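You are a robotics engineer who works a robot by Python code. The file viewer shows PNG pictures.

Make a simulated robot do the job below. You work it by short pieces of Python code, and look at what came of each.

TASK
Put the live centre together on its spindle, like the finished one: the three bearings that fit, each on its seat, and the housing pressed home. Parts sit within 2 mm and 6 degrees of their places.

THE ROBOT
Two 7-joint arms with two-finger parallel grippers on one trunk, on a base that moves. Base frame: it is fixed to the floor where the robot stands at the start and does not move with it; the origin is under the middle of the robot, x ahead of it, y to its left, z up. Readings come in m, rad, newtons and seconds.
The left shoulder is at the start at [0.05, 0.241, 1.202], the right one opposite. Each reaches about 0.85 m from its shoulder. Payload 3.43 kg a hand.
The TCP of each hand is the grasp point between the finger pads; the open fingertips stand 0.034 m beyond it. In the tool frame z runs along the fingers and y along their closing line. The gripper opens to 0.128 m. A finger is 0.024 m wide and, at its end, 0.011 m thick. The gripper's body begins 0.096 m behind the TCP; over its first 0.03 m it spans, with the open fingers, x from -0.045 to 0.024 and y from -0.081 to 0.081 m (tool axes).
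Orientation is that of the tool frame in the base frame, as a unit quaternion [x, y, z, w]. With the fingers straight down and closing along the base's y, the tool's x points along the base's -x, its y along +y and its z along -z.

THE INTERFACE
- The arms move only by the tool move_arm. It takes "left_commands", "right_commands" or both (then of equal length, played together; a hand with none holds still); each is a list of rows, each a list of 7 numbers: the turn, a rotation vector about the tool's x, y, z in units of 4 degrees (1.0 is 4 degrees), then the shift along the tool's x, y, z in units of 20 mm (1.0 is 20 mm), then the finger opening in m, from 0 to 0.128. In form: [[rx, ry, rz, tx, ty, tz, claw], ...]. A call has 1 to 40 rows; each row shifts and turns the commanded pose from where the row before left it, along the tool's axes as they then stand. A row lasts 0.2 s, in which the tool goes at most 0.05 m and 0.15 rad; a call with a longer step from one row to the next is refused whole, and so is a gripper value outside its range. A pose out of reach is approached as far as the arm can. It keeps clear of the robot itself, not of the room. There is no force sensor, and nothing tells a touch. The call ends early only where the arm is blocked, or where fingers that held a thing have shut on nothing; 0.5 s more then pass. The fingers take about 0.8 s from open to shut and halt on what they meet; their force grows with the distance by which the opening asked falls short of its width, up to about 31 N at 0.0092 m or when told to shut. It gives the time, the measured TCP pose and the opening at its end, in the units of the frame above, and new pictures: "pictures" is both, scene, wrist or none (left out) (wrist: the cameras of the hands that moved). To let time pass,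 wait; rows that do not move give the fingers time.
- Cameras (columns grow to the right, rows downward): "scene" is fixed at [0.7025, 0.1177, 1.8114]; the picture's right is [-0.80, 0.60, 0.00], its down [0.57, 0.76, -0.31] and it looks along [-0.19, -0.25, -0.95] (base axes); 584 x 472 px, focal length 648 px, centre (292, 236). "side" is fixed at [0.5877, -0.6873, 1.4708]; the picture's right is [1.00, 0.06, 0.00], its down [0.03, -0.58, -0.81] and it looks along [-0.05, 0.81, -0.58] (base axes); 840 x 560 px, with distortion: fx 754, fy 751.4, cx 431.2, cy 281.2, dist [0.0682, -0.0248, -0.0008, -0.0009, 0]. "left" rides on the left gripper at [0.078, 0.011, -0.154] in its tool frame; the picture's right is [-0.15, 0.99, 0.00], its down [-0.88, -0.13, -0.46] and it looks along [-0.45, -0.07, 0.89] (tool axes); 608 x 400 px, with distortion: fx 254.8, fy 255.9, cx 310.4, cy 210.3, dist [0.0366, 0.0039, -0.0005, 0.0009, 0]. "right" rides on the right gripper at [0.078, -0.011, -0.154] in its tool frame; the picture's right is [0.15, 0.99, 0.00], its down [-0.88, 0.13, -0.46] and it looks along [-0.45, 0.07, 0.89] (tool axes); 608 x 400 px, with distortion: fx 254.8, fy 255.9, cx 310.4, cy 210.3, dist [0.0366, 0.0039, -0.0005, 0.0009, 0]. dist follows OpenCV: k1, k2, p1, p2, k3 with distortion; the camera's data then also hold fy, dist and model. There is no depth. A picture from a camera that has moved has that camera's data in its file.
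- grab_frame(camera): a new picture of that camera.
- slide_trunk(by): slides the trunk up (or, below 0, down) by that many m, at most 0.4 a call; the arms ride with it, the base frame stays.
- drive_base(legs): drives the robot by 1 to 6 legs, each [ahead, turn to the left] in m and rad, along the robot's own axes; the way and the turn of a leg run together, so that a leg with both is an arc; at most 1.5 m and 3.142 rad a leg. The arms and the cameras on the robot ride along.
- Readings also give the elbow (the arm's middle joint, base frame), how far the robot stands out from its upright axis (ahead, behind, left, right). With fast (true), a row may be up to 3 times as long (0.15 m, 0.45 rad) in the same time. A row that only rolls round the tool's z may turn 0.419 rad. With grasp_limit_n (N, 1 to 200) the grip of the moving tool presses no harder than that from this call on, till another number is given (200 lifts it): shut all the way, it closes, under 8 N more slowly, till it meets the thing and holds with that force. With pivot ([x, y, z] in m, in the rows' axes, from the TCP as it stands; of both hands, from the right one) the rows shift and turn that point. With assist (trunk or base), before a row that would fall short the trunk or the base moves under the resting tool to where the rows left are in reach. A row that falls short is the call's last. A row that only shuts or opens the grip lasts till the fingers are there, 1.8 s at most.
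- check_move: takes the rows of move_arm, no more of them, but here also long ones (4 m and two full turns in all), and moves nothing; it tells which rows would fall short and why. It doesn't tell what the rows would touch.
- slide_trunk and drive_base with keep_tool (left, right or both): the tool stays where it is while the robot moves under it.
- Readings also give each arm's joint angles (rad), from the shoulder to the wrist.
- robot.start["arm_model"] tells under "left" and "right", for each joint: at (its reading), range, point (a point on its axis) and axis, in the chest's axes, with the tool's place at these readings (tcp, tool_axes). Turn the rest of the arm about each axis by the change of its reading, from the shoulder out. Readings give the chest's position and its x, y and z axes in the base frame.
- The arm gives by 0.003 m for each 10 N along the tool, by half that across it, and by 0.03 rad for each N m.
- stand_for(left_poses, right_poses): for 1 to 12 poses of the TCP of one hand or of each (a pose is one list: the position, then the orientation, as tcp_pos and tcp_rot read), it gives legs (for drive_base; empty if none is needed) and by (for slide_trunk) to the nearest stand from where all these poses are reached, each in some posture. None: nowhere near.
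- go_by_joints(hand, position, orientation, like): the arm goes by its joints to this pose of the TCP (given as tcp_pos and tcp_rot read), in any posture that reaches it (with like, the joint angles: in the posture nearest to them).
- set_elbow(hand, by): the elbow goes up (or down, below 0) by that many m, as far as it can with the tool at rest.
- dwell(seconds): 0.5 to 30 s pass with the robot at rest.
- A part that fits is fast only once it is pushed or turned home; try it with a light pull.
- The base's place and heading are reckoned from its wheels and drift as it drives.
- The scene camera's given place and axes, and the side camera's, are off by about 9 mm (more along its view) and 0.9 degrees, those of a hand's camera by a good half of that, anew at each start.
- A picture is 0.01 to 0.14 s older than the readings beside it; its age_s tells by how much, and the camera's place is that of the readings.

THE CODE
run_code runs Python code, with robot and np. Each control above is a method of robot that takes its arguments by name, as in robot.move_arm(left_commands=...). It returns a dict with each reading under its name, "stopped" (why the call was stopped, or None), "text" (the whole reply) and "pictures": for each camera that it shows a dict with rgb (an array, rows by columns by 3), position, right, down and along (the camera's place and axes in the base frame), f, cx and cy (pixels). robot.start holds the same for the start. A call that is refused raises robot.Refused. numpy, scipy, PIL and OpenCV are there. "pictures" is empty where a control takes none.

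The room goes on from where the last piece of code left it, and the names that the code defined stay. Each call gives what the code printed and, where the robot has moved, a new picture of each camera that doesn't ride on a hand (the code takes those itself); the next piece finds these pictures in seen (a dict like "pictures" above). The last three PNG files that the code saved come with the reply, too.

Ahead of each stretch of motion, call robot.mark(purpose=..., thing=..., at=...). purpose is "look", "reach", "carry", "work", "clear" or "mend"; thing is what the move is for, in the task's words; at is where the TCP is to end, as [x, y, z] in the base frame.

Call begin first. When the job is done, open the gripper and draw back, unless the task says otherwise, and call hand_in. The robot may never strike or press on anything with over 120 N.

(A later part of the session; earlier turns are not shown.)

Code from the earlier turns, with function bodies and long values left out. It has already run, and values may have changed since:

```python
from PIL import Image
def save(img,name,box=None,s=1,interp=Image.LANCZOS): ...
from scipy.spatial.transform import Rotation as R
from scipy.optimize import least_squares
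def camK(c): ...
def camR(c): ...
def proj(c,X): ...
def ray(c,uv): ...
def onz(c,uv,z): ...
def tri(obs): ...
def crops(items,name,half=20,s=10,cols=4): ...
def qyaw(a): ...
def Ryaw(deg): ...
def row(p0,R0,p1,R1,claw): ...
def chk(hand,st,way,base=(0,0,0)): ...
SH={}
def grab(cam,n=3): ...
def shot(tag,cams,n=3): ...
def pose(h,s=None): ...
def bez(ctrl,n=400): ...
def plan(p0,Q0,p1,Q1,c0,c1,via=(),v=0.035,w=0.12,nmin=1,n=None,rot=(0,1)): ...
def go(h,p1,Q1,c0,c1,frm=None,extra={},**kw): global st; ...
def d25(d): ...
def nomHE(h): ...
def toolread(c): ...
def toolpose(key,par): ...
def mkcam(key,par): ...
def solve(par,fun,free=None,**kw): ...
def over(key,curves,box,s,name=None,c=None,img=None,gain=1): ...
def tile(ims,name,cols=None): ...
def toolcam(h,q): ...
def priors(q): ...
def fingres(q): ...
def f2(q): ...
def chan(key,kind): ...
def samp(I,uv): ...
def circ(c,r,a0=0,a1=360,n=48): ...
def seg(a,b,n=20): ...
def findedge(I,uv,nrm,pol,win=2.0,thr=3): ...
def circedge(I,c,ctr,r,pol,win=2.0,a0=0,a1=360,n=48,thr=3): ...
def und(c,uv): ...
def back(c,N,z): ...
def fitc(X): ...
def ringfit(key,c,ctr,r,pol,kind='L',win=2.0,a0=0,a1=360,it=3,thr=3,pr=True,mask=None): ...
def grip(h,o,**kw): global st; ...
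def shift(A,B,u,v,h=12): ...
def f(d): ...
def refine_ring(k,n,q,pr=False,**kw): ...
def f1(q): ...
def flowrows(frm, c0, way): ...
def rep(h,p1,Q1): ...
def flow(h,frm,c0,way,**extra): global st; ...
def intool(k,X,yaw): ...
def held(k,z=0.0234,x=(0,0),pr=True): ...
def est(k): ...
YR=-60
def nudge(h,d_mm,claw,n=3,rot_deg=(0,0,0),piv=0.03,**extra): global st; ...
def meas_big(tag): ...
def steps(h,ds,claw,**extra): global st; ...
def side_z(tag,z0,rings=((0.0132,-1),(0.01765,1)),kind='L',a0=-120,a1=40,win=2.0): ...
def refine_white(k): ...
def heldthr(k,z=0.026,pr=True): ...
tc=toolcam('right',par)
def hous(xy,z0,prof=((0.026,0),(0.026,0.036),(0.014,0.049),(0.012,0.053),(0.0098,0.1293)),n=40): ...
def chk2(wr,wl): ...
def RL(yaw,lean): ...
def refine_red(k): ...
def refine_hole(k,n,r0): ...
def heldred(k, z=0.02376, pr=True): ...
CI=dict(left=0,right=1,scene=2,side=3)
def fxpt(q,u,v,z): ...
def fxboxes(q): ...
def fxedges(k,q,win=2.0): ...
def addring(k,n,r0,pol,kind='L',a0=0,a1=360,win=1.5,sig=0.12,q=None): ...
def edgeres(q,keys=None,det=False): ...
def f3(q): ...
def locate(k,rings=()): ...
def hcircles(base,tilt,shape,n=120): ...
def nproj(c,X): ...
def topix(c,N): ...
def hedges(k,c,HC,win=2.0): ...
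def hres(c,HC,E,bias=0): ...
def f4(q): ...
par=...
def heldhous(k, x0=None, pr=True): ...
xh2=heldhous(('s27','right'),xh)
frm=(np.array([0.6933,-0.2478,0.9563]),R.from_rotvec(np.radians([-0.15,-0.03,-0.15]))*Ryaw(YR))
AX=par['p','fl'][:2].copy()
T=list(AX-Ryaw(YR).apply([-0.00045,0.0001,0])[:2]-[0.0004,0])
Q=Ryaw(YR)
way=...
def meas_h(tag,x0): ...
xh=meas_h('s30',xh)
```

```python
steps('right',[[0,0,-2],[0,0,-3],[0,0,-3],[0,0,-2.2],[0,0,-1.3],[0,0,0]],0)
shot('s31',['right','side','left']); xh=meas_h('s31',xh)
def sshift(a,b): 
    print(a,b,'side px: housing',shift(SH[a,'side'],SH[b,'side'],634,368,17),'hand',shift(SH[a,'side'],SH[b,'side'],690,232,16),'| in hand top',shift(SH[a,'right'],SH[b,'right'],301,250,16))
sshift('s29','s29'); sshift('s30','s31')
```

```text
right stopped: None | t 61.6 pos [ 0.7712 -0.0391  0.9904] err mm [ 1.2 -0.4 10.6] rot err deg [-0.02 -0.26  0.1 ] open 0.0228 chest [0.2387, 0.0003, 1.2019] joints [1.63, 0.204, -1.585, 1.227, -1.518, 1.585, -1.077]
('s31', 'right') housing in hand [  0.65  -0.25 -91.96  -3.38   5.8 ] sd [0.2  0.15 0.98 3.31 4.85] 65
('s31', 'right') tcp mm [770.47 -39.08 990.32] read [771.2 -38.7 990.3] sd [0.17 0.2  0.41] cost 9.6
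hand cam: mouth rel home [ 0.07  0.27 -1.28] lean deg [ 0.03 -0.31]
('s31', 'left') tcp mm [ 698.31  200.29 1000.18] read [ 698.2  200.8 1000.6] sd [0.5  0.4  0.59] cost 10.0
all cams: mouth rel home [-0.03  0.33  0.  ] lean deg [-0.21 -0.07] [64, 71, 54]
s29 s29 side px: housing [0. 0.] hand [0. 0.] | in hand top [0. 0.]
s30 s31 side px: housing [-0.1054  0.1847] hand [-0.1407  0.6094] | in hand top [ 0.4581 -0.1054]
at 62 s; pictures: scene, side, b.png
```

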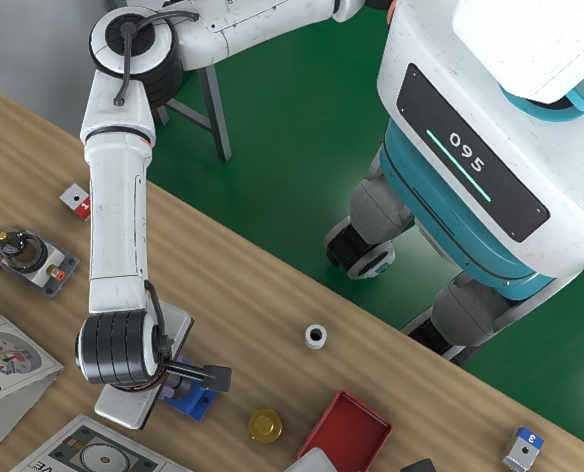

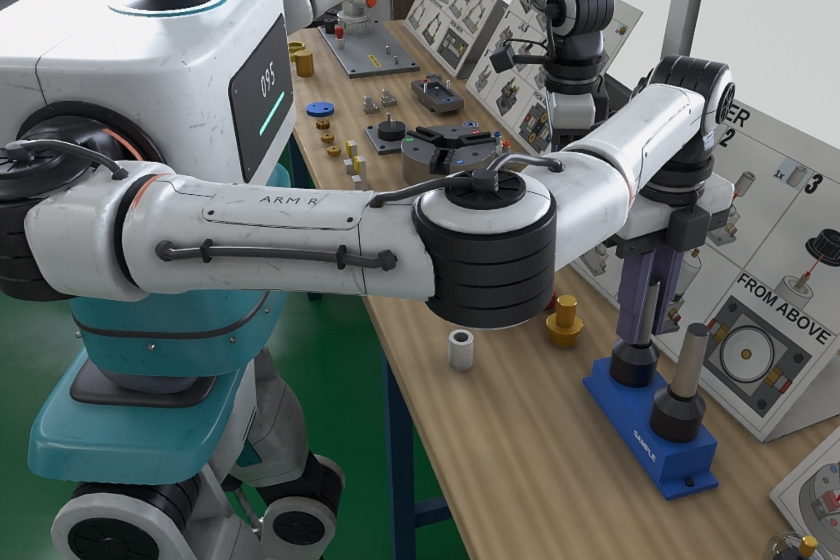

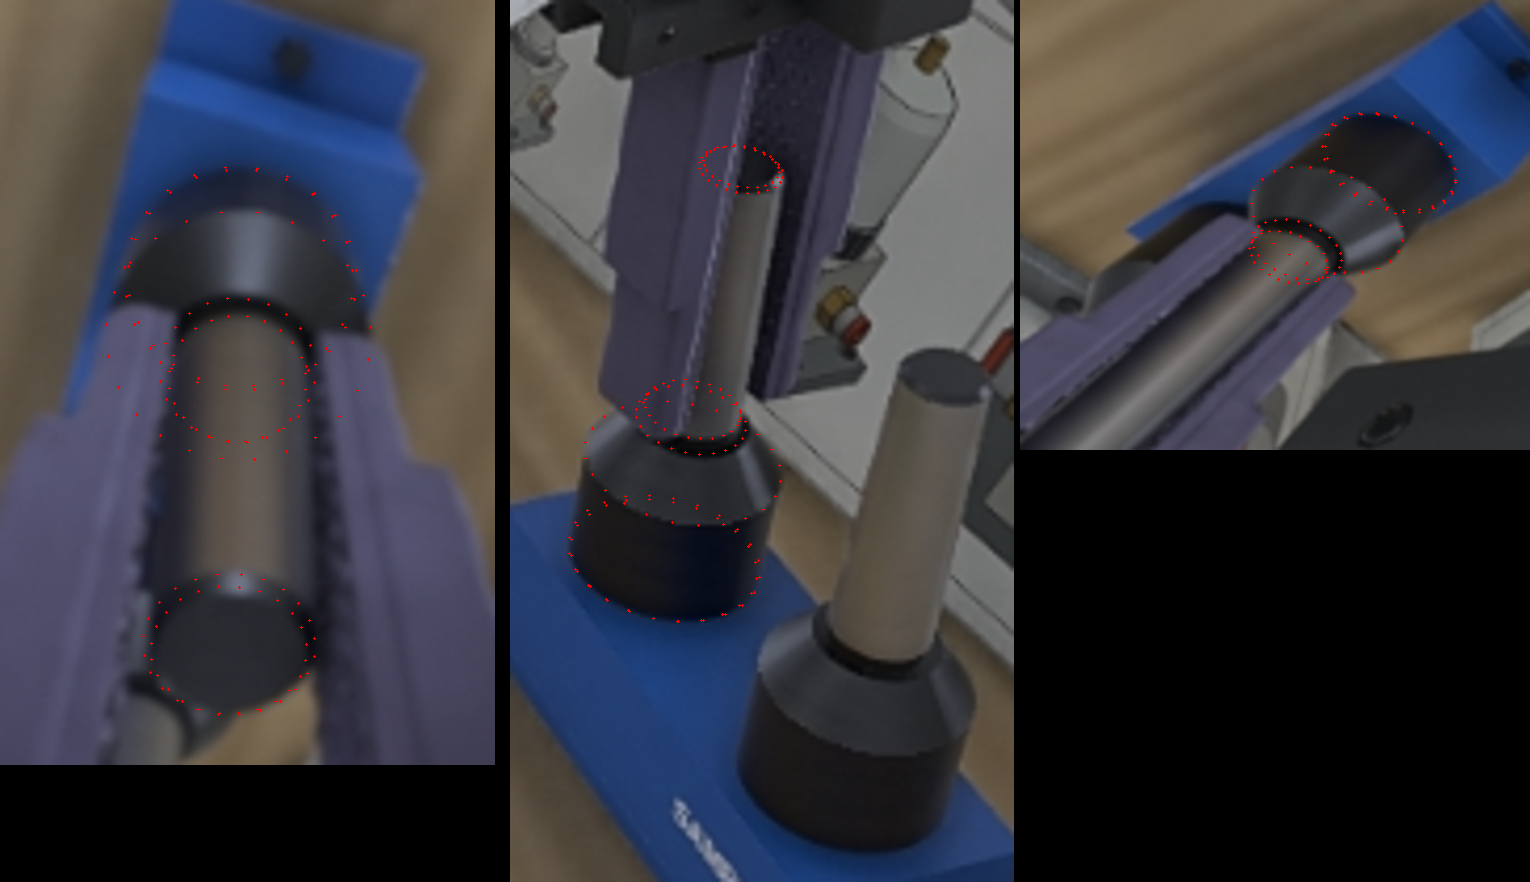

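```python
robot.mark(purpose='work',thing='housing',at=[0.771,-0.0395,0.994])
steps('right',[[0,0,3],[0,0,4.5],[0,0,3.5],[0,0,2],[0,0,1.2]],0)
shot('s32',['right','side','left']); xh=meas_h('s32',xh); sshift('s31','s32')
```

```text
right stopped: None | t 63.0 pos [ 0.7712 -0.0405  0.9909] err mm [  0.   -1.4 -13.7] rot err deg [-0.13  0.47  0.  ] open 0.0228 chest [0.2409, 0.0008, 1.2021] joints [1.632, 0.204, -1.583, 1.225, -1.511, 1.59, -1.079]
('s32', 'right') housing in hand [  0.65  -0.34 -92.16  -4.55   7.4 ] sd [0.2  0.15 0.97 3.3  4.75] 67
('s32', 'right') tcp mm [771.14 -39.36 990.39] read [771.2 -39.9 991.1] sd [0.17 0.2  0.44] cost 12.7
hand cam: mouth rel home [-0.11 -0.14 -1.41] lean deg [ 0.62 -0.3 ]
('s32', 'left') tcp mm [700.45 200.13 999.06] read [699.5 200.8 999.3] sd [0.5  0.4  0.56] cost 12.7
all cams: mouth rel home [-0.19  0.07  0.09] lean deg [ 0.31 -0.03] [63, 67, 57]
s31 s32 side px: housing [ 0.0069 -0.0343] hand [1.262  0.1876] | in hand top [ 0.0015 -0.0072]
at 63 s; pictures: scene, side, b.png
```

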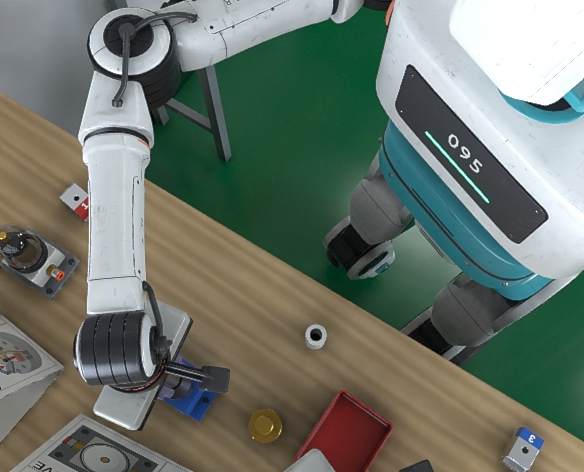

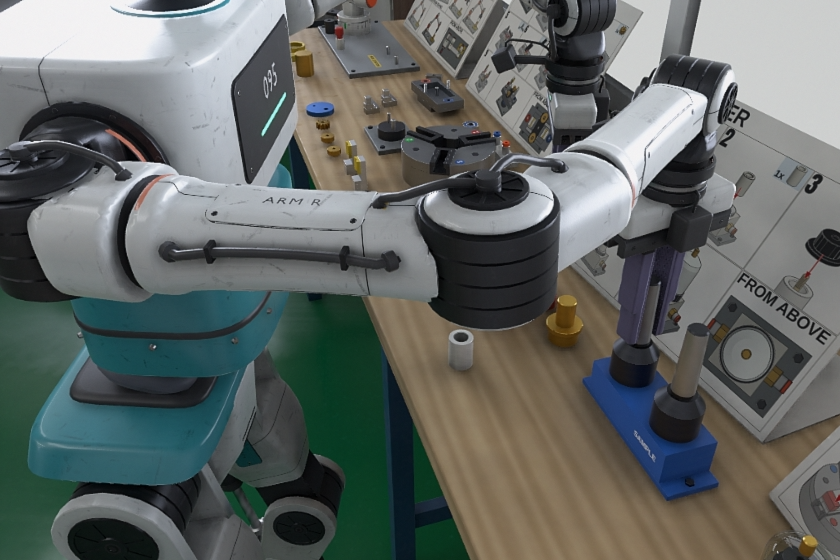

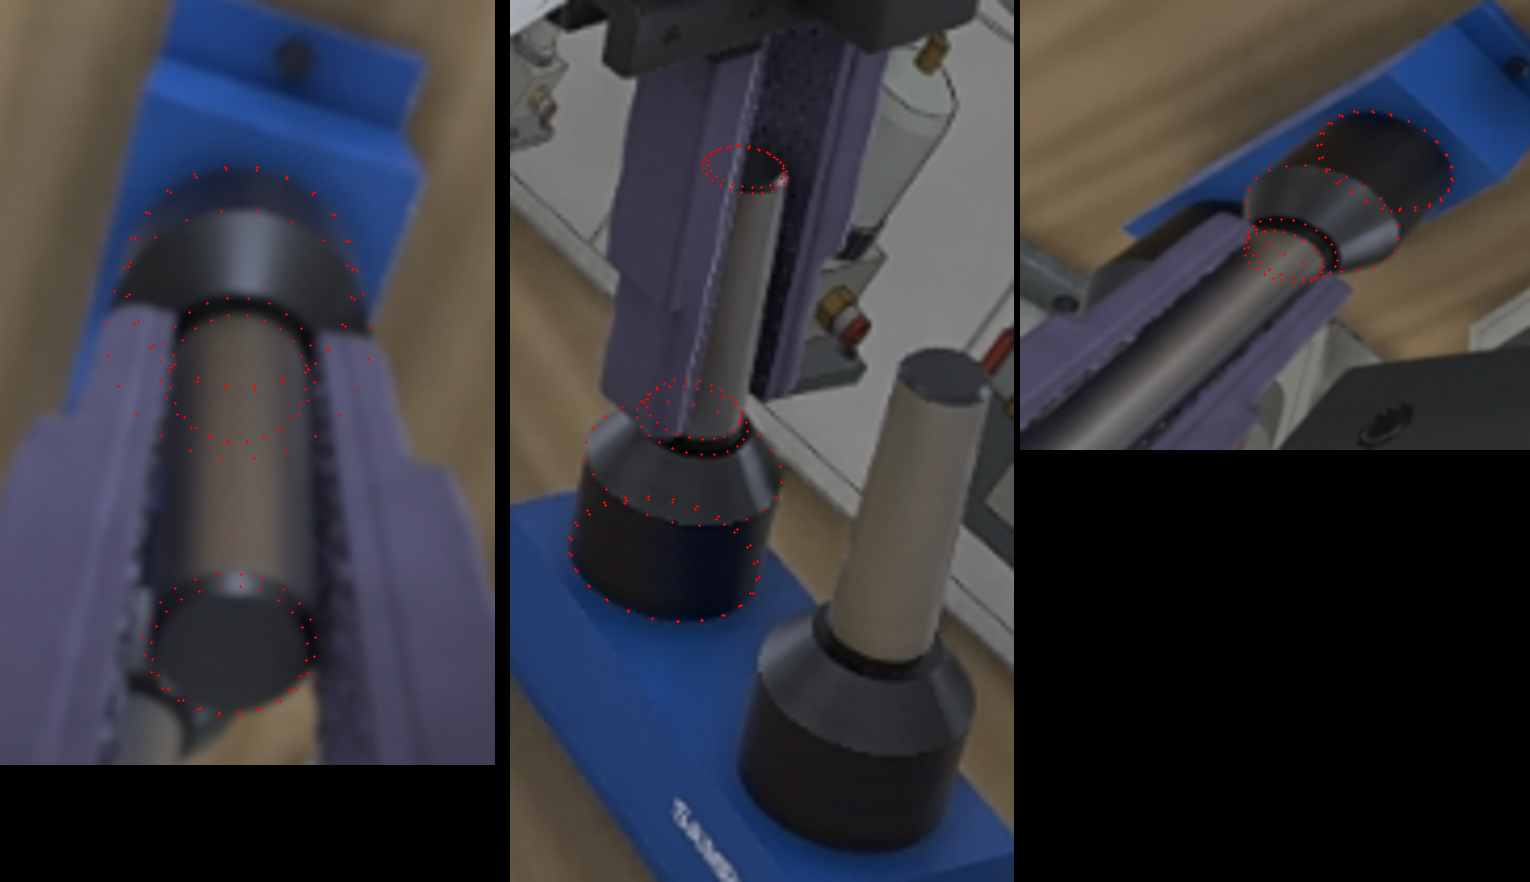

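```python
steps('right',[[0,0,0.8],[0,0,0.8],[0,0,0]],0)
shot('s33',['right','side','left']); xh=meas_h('s33',xh); sshift('s31','s33')
```

```text
right stopped: None | t 63.8 pos [ 0.7702 -0.0391  0.9948] err mm [-1.   1.4  2.3] rot err deg [ 0.14 -0.21 -0.1 ] open 0.0228 chest [0.2409, 0.0009, 1.2022] joints [1.635, 0.206, -1.581, 1.229, -1.511, 1.592, -1.075]
('s33', 'right') housing in hand [  0.73  -0.29 -92.23  -3.96   6.93] sd [0.17 0.16 0.8  2.46 4.54] 70
('s33', 'right') tcp mm [770.73 -39.35 993.46] read [770.9 -38.9 994.1] sd [0.17 0.2  0.44] cost 11.4
hand cam: mouth rel home [-0.15 -0.11  1.59] lean deg [ 0.39 -0.34]
('s33', 'left') tcp mm [700.55 199.98 998.84] read [699.5 200.8 999.2] sd [0.52 0.41 0.57] cost 12.1
all cams: mouth rel home [-0.11  0.02  2.57] lean deg [ 0.13 -0.28] [66, 68, 55]
s31 s33 side px: housing [ 0.355  -1.6192] hand [ 0.7357 -1.3103] | in hand top [ 0. -0.]
at 64 s; pictures: scene, side, b.png
```

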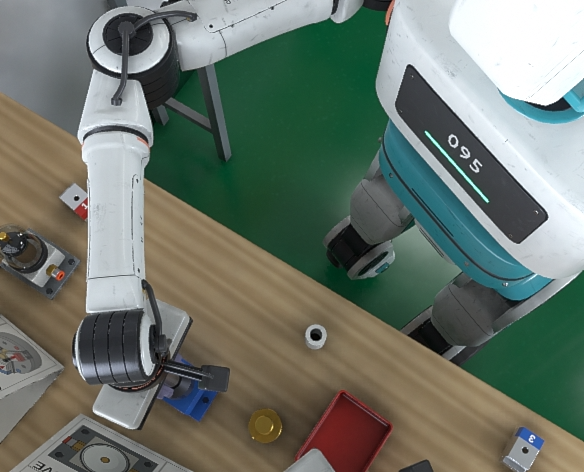

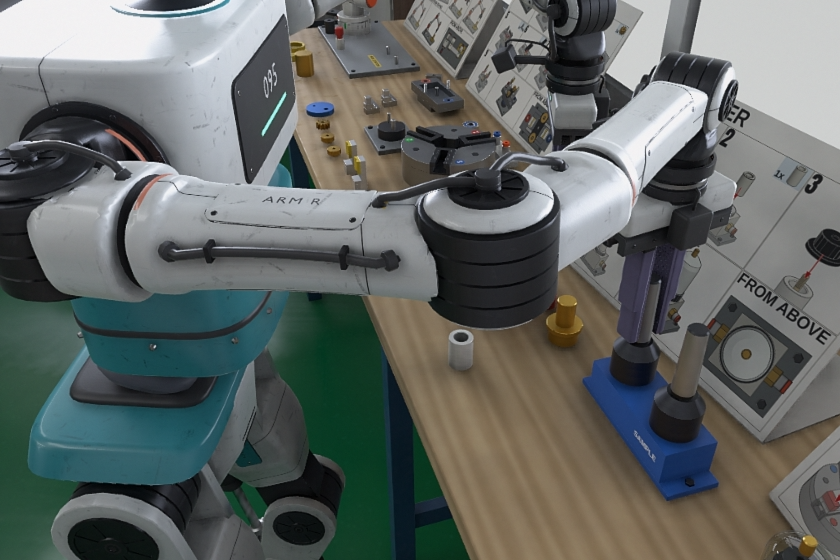

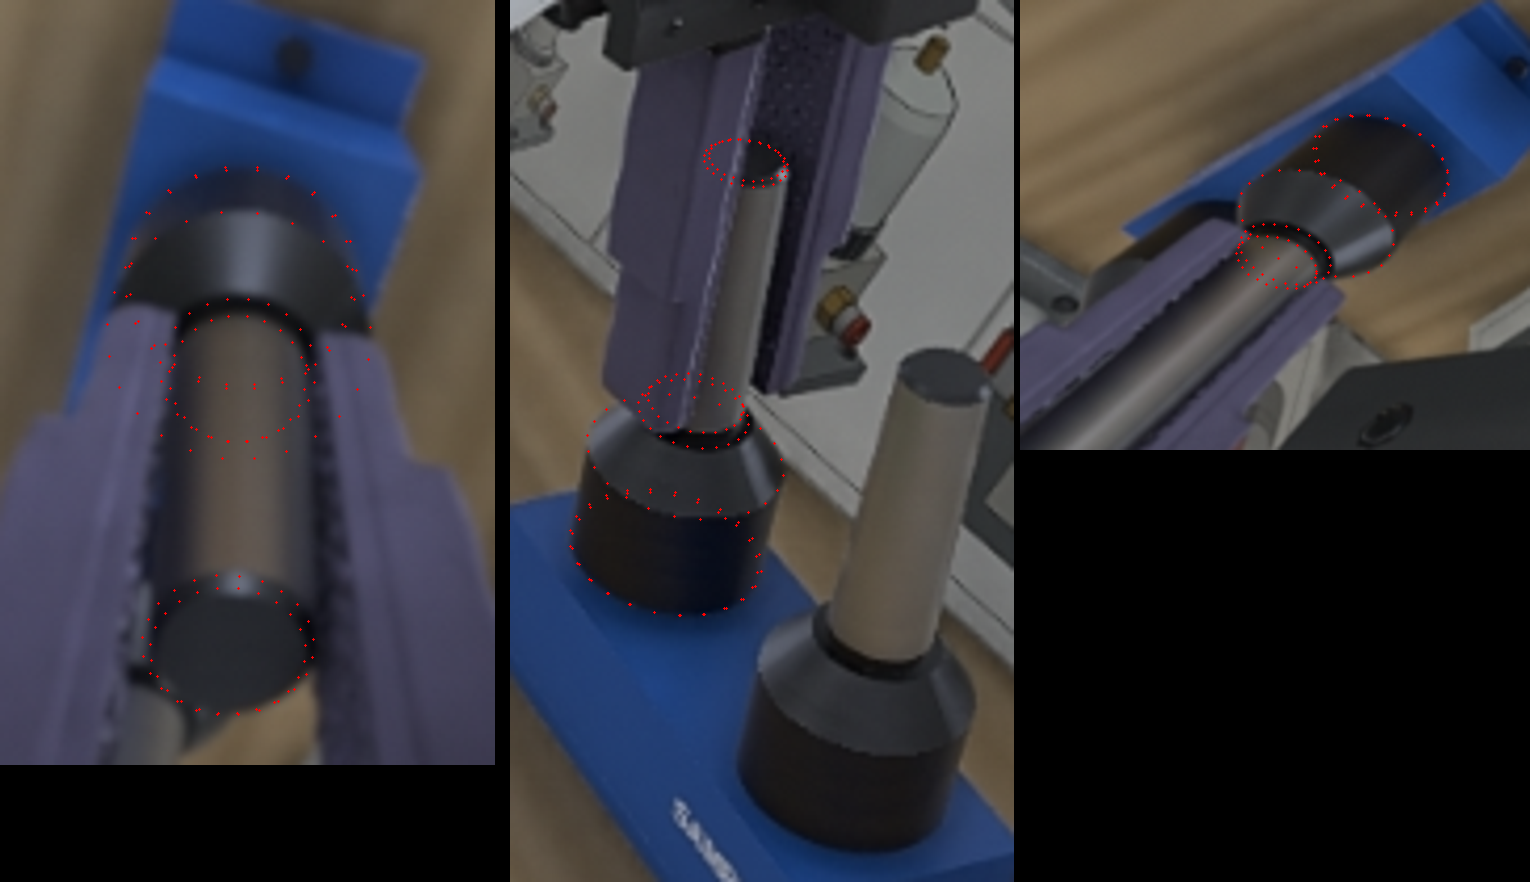

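```python
robot.mark(purpose='work',thing='housing',at=[0.771,-0.0395,1.032])
zc=0.9950
def lag(tag):
    global xh
    shot(tag,['right','side','left']); xh=meas_h(tag,xh); print('   commanded z %.1f'%(zc*1e3)); sshift('s31',tag) if zc<0.999 else None
steps('right',[[0,0,1.0],[0,0,1.5]],0); zc+=0.0025; lag('s34')
steps('right',[[0,0,3],[0,0,6],[0,0,8],[0,0,8],[0,0,7],[0,0,3]],0); zc+=0.035; lag('s35')
tile([over(('s35','side'),[],(595,300,685,400),8),over(('s35','left'),[],(50,215,160,315),7,c=tc)],'a.png')
```

```text
right stopped: None | t 64.3 pos [ 0.7706 -0.0388  0.9953] err mm [ 0.4  0.3 -2. ] rot err deg [0.16 0.04 0.  ] open 0.0228 chest [0.2409, 0.0008, 1.2022] joints [1.637, 0.209, -1.58, 1.234, -1.51, 1.592, -1.075]
('s34', 'right') housing in hand [  0.7   -0.29 -92.21  -3.37   8.26] sd [0.19 0.17 0.88 2.83 4.68] 71
('s34', 'right') tcp mm [770.88 -40.18 994.09] read [771.4 -39.1 995.3] sd [0.18 0.21 0.47] cost 16.3
hand cam: mouth rel home [ 0.03 -0.61  2.24] lean deg [ 0.38 -0.61]
('s34', 'left') tcp mm [700.44 200.02 998.79] read [699.5 200.8 999. ] sd [0.51 0.41 0.56] cost 11.9
all cams: mouth rel home [-0.01 -0.38  3.79] lean deg [-0.   -0.43] [68, 72, 59]
   commanded z 997.5
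s31 s34 side px: housing [ 0.5854 -1.9665] hand [ 0.0383 -1.5854] | in hand top [ 0.0005 -0.0045]
right stopped: None | t 66.0 pos [ 0.7698 -0.0399  1.0322] err mm [-0.8 -1.1  1.9] rot err deg [-0.16 -0.04 -0.  ] open 0.0228 chest [0.2408, 0.0008, 1.2022] joints [1.695, 0.195, -1.548, 1.204, -1.473, 1.656, -1.086]
('s35', 'right') housing in hand [  0.64  -0.07 -91.71  -1.59   5.  ] sd [0.2  0.15 0.99 1.75 7.09] 64
('s35', 'right') tcp mm [ 770.88  -38.92 1031.62] read [ 771.3  -39.4 1032.4] sd [0.23 0.26 0.56] cost 15.7
hand cam: mouth rel home [ 0.09  0.6  40.27] lean deg [ 0.26 -0.36]
('s35', 'left') tcp mm [700.5  200.04 998.7 ] read [699.5 200.8 999. ] sd [0.5  0.4  0.56] cost 11.4
all cams: mouth rel home [-0.01  0.59 41.13] lean deg [ 0.11 -0.08] [59, 68, 61]
   commanded z 1032.5
at 66 s; pictures: scene, side, b.png, a.png
```

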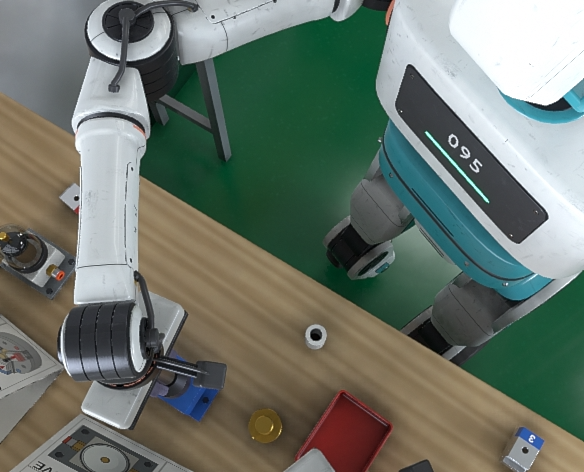

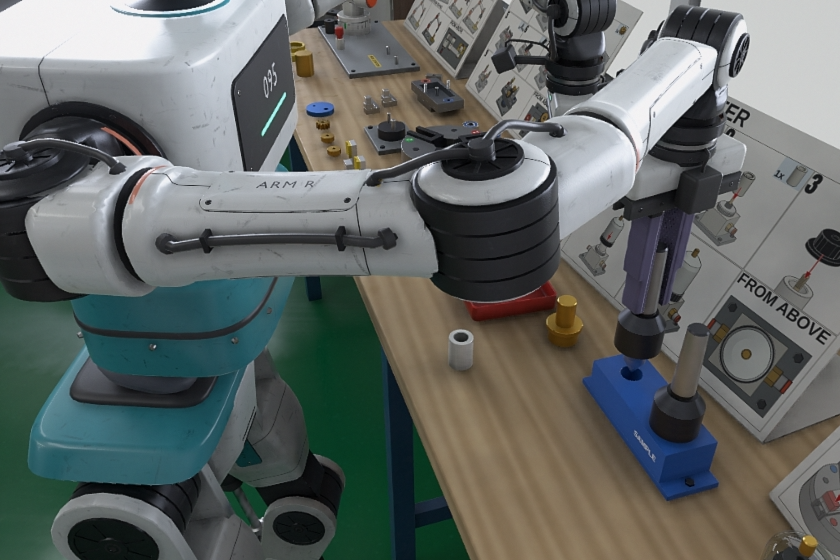

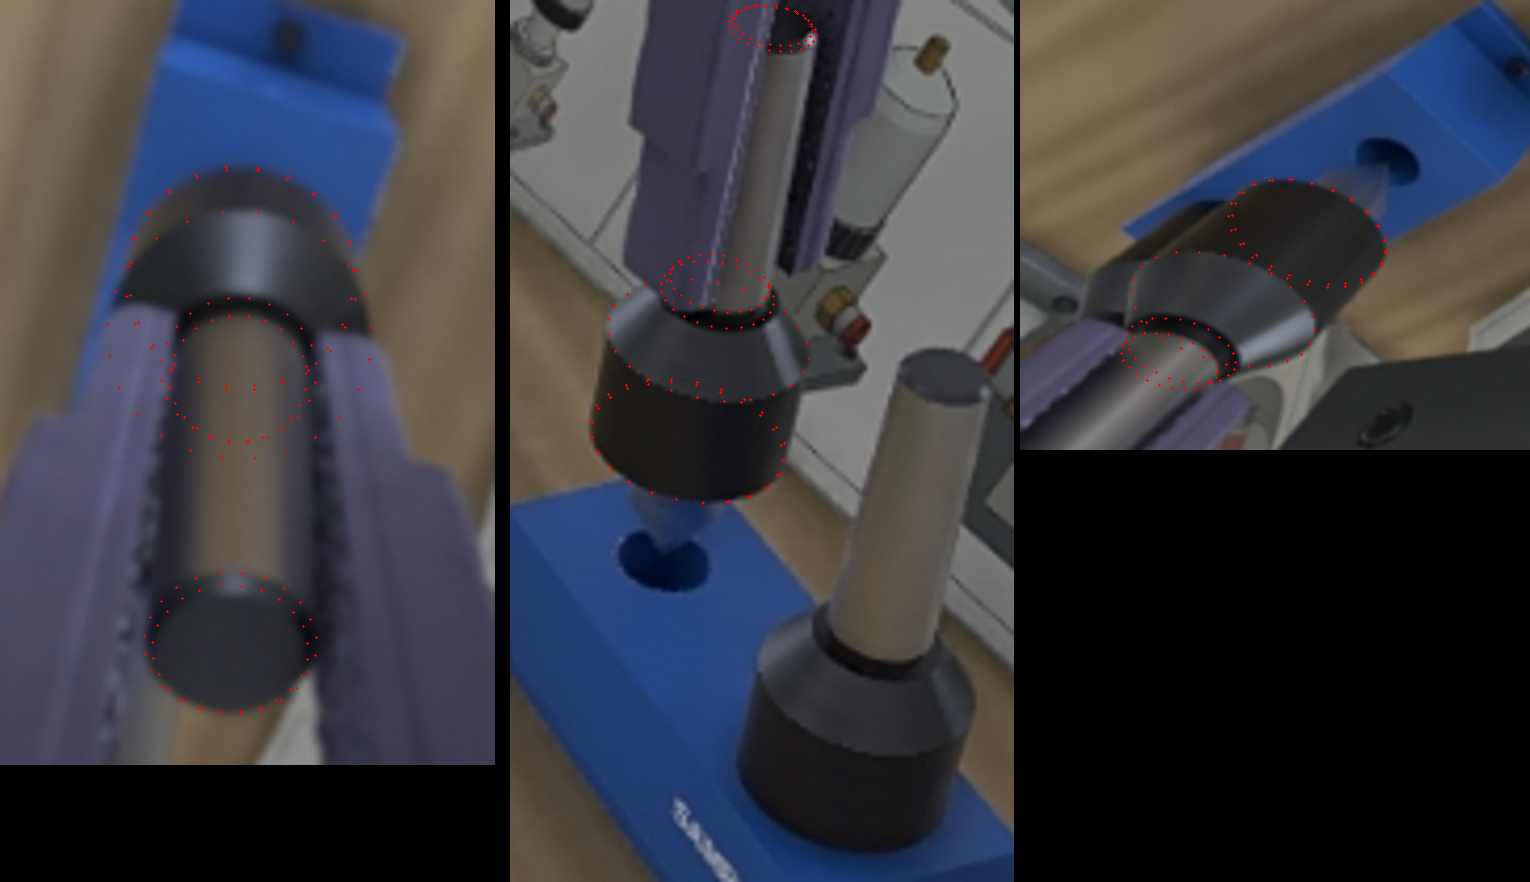

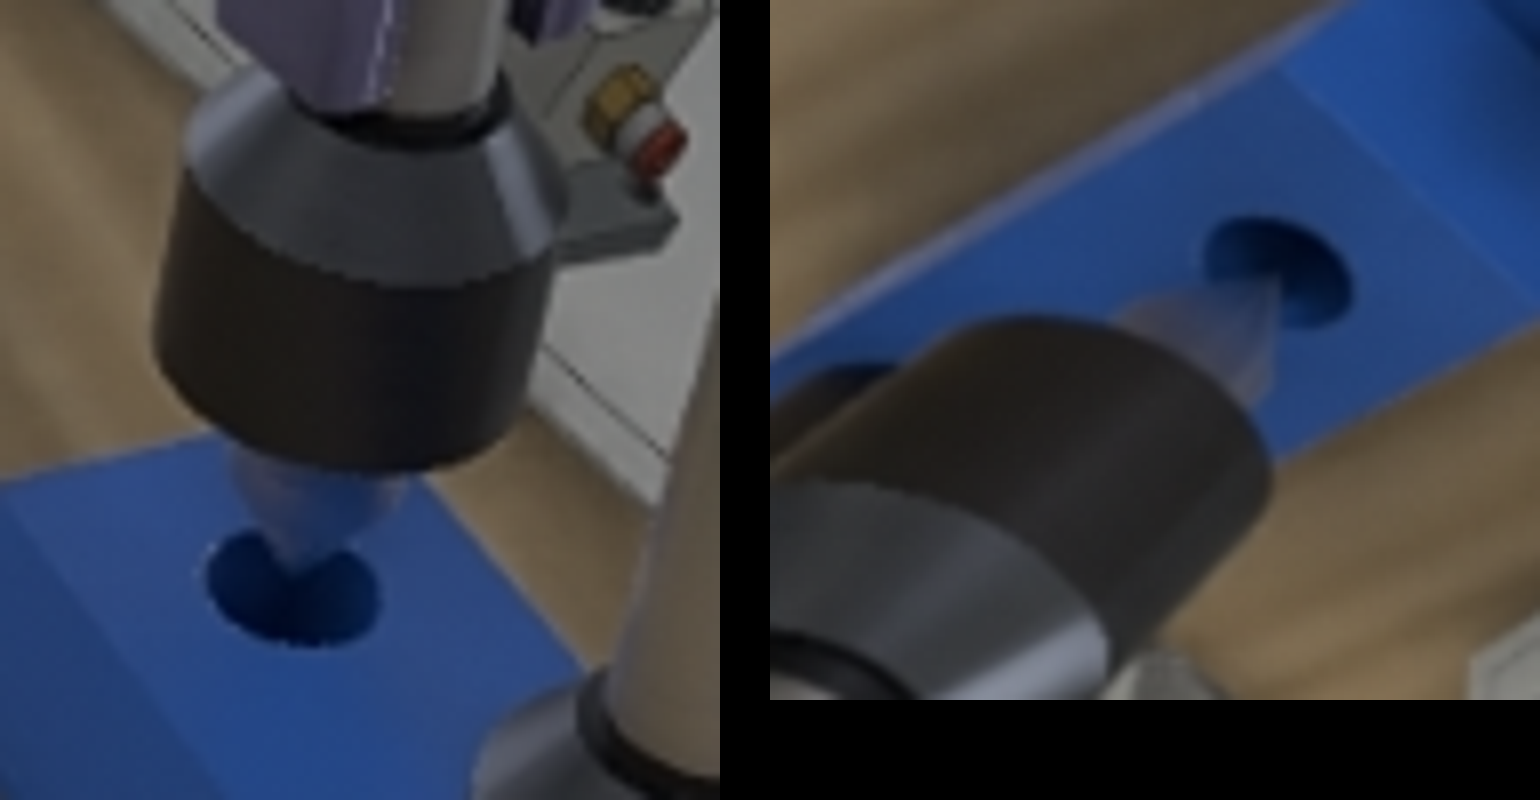

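```python
robot.mark(purpose='carry',thing='live centre',at=[0.771,-0.0398,0.9905])
steps('right',[[0,-0.2,-3],[0,-0.1,-6],[0,0,-7],[0,0,-7],[0,0,-6],[0,0,-5],[0,0,-4],[0,0,-3],[0,0,-1.5]],0); zc-=0.0425; lag('s36')
```

```text
right stopped: None | t 68.0 pos [ 0.7698 -0.0384  0.9918] err mm [0.  1.8 2.1] rot err deg [-0.06 -0.1  -0.  ] open 0.0228 chest [0.2405, 0.0008, 1.2023] joints [1.63, 0.206, -1.581, 1.229, -1.518, 1.59, -1.075]
('s36', 'right') housing in hand [  0.79  -0.08 -92.28  -1.56   4.68] sd [0.21 0.14 1.04 2.81 5.09] 67
('s36', 'right') tcp mm [770.85 -39.59 990.14] read [771.  -39.  991.2] sd [0.17 0.2  0.46] cost 16.2
hand cam: mouth rel home [ 0.37 -0.36 -1.78] lean deg [ 0.1  -0.25]
('s36', 'left') tcp mm [700.3  199.93 998.84] read [699.3 200.7 999.2] sd [0.53 0.41 0.58] cost 12.7
all cams: mouth rel home [ 0.34 -0.18 -0.15] lean deg [-0.28 -0.  ] [61, 70, 54]
   commanded z 990.0
s31 s36 side px: housing [0.2589 0.3588] hand [1.1413 0.6616] | in hand top [-0.135  -0.3862]
at 68 s; pictures: scene, side, b.png
```

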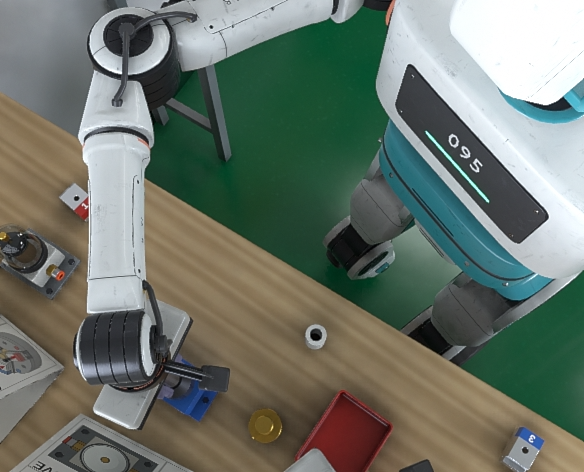

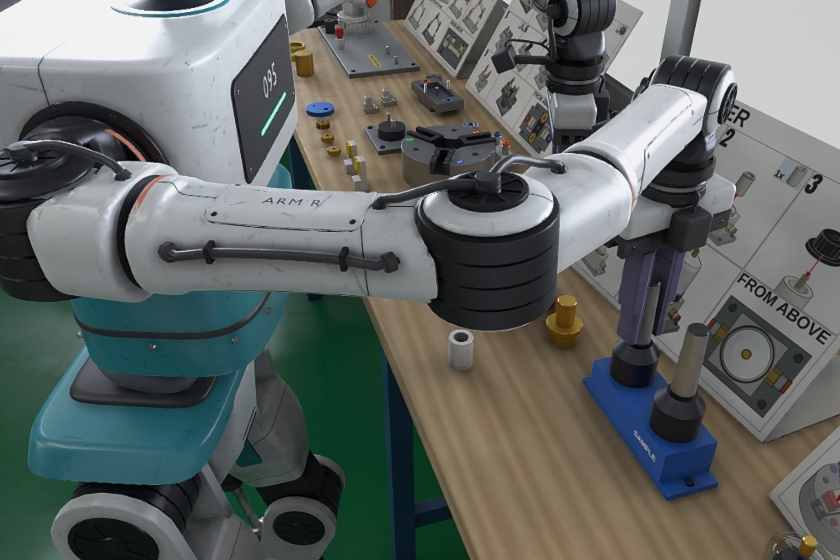

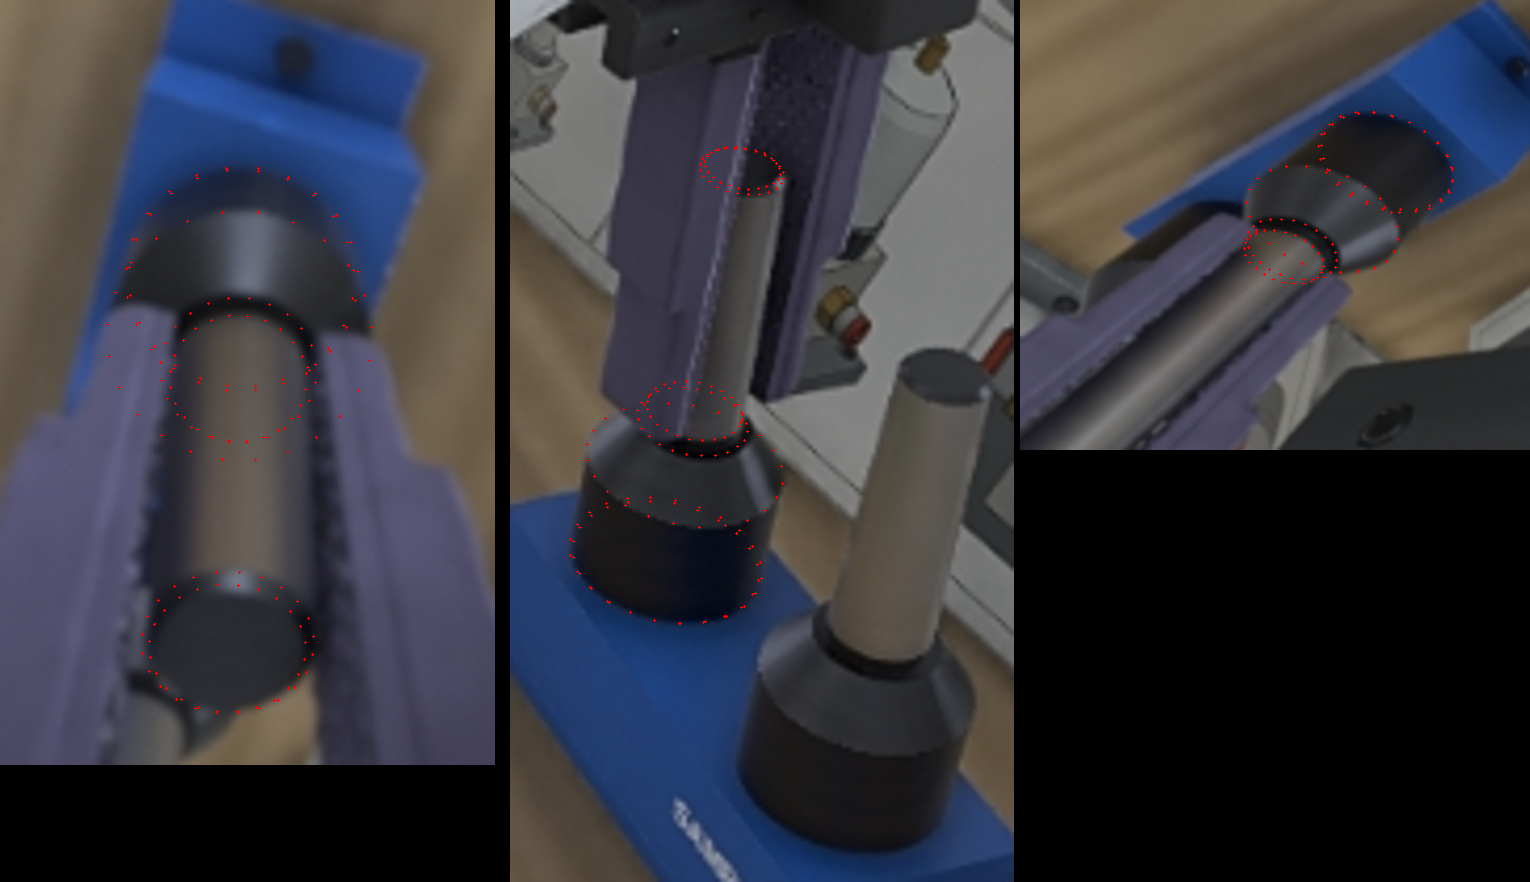

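```python
RP=[0.66,-0.10,1.11]
robot.mark(purpose='clear',thing='live centre',at=RP)
grip('right',0.05)
frm=(np.array([0.7709,-0.0395,0.9905]),Ryaw(YR))
way=[(2,[0.7709,-0.0395,1.035],Ryaw(YR),0.06),(4,[0.768,-0.041,1.085],Ryaw(YR),0.07),(6,[0.725,-0.064,1.106],Ryaw(YR),0.08),(9,RP,Ryaw(YR),0.08)]
flow('right',frm,0.05,way)
shot('s37',['right','side','left','scene'])
qr,_,_=locate(('s37','right')); ql,_,_=locate(('s37','left'))
cams={('s37','right'):mkcam(('s37','right'),qr),('s37','left'):mkcam(('s37','left'),ql),('s37','side'):mkcam(('s37','side'),par),('s37','scene'):mkcam(('s37','scene'),par)}
for nm,b in(('mine',np.r_[AX,par['p','SA'][2]]),('sample',par['p','SA'])):
    w=np.r_[b*1e3,0,0]
    for it in range(3):
        Es={kk:hedges(kk,c,hcircles(w[:3]*1e-3,w[3:]*1e-3,par['hs',0]),2.0) for kk,c in cams.items()}
        w=least_squares(lambda w:np.concatenate([hres(c,hcircles(w[:3]*1e-3,w[3:]*1e-3,par['hs',0]),Es[kk],par['hb',0][CI[kk[1]]]*1e3)/0.5 for kk,c in cams.items()]),w,loss='soft_l1',f_scale=0.7).x
    print(nm,np.round(w[:3],2),'off',np.round(w[:3]-b*1e3,2),'lean deg',np.round(np.degrees(w[3:]*1e-3),2))
save(SH['s37','side']['rgb'],'a.png',(520,240,780,520),4)
tile([Image.fromarray(SH['s0','scene']['rgb']),Image.fromarray(SH['s37','scene']['rgb'])],'b.png')
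```

```text
stopped None t 68.9 [ 0.7704 -0.0391  0.9899] 0.0497
right stopped: None | t 71.1 pos [ 0.6587 -0.099   1.11  ] err mm [-1.3  1.   0. ] rot err deg [ 0.08 -0.31  0.1 ] open 0.08 chest [0.239, 0.0011, 1.2023] joints [1.838, 0.511, -1.438, 1.758, -1.292, 1.778, -0.806]
('s37', 'right') tcp mm [ 659.37  -99.5  1109.61] read [ 659.6  -98.6 1109.8] sd [0.38 0.47 0.39] cost 17.1
('s37', 'left') tcp mm [700.32 199.9  998.79] read [700.3 200.9 999.3] sd [0.46 0.41 0.57] cost 12.1
mine [771.37 -40.26 899.55] off [ 0.37 -0.41 -0.09] lean deg [-0.   -0.09]
sample [ 801.69 -118.09  899.5 ] off [ 0.1   0.09 -0.14] lean deg [-0.03 -0.06]
at 71 s; pictures: scene, side, a.png, b.png
```

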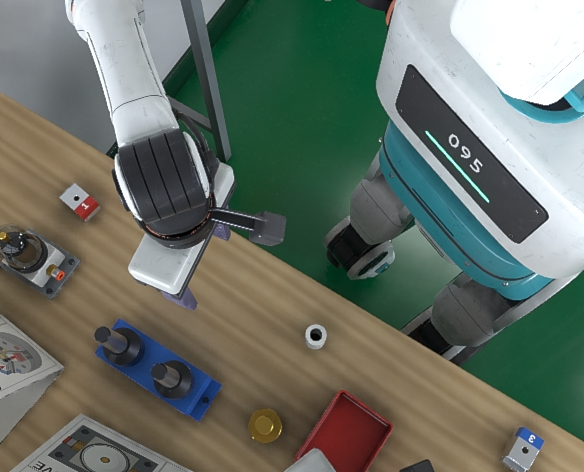

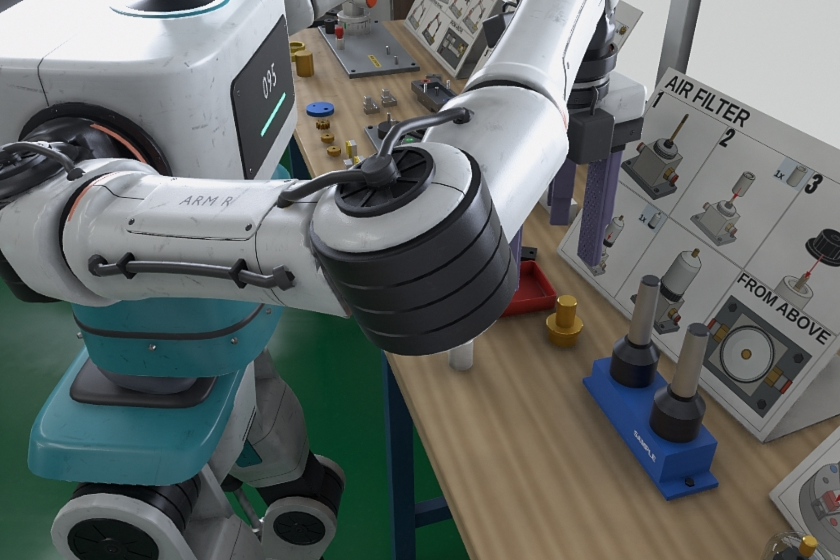

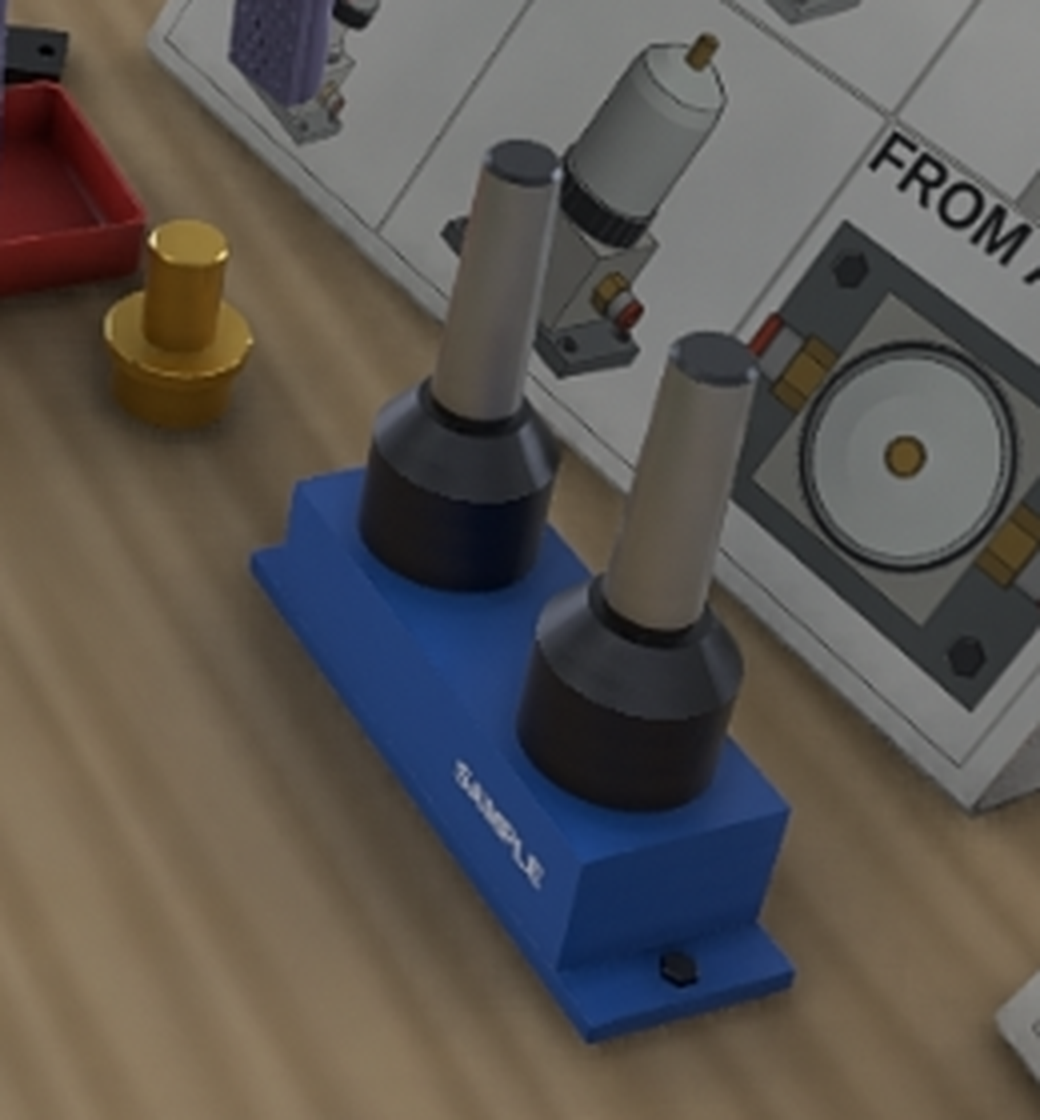

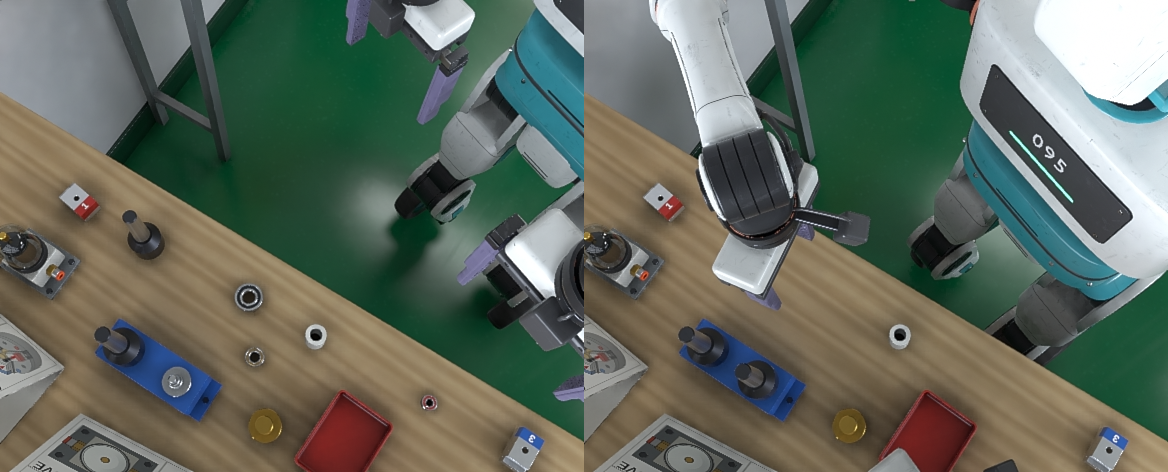

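Request:
hand_in()

```text
Handed in.
```

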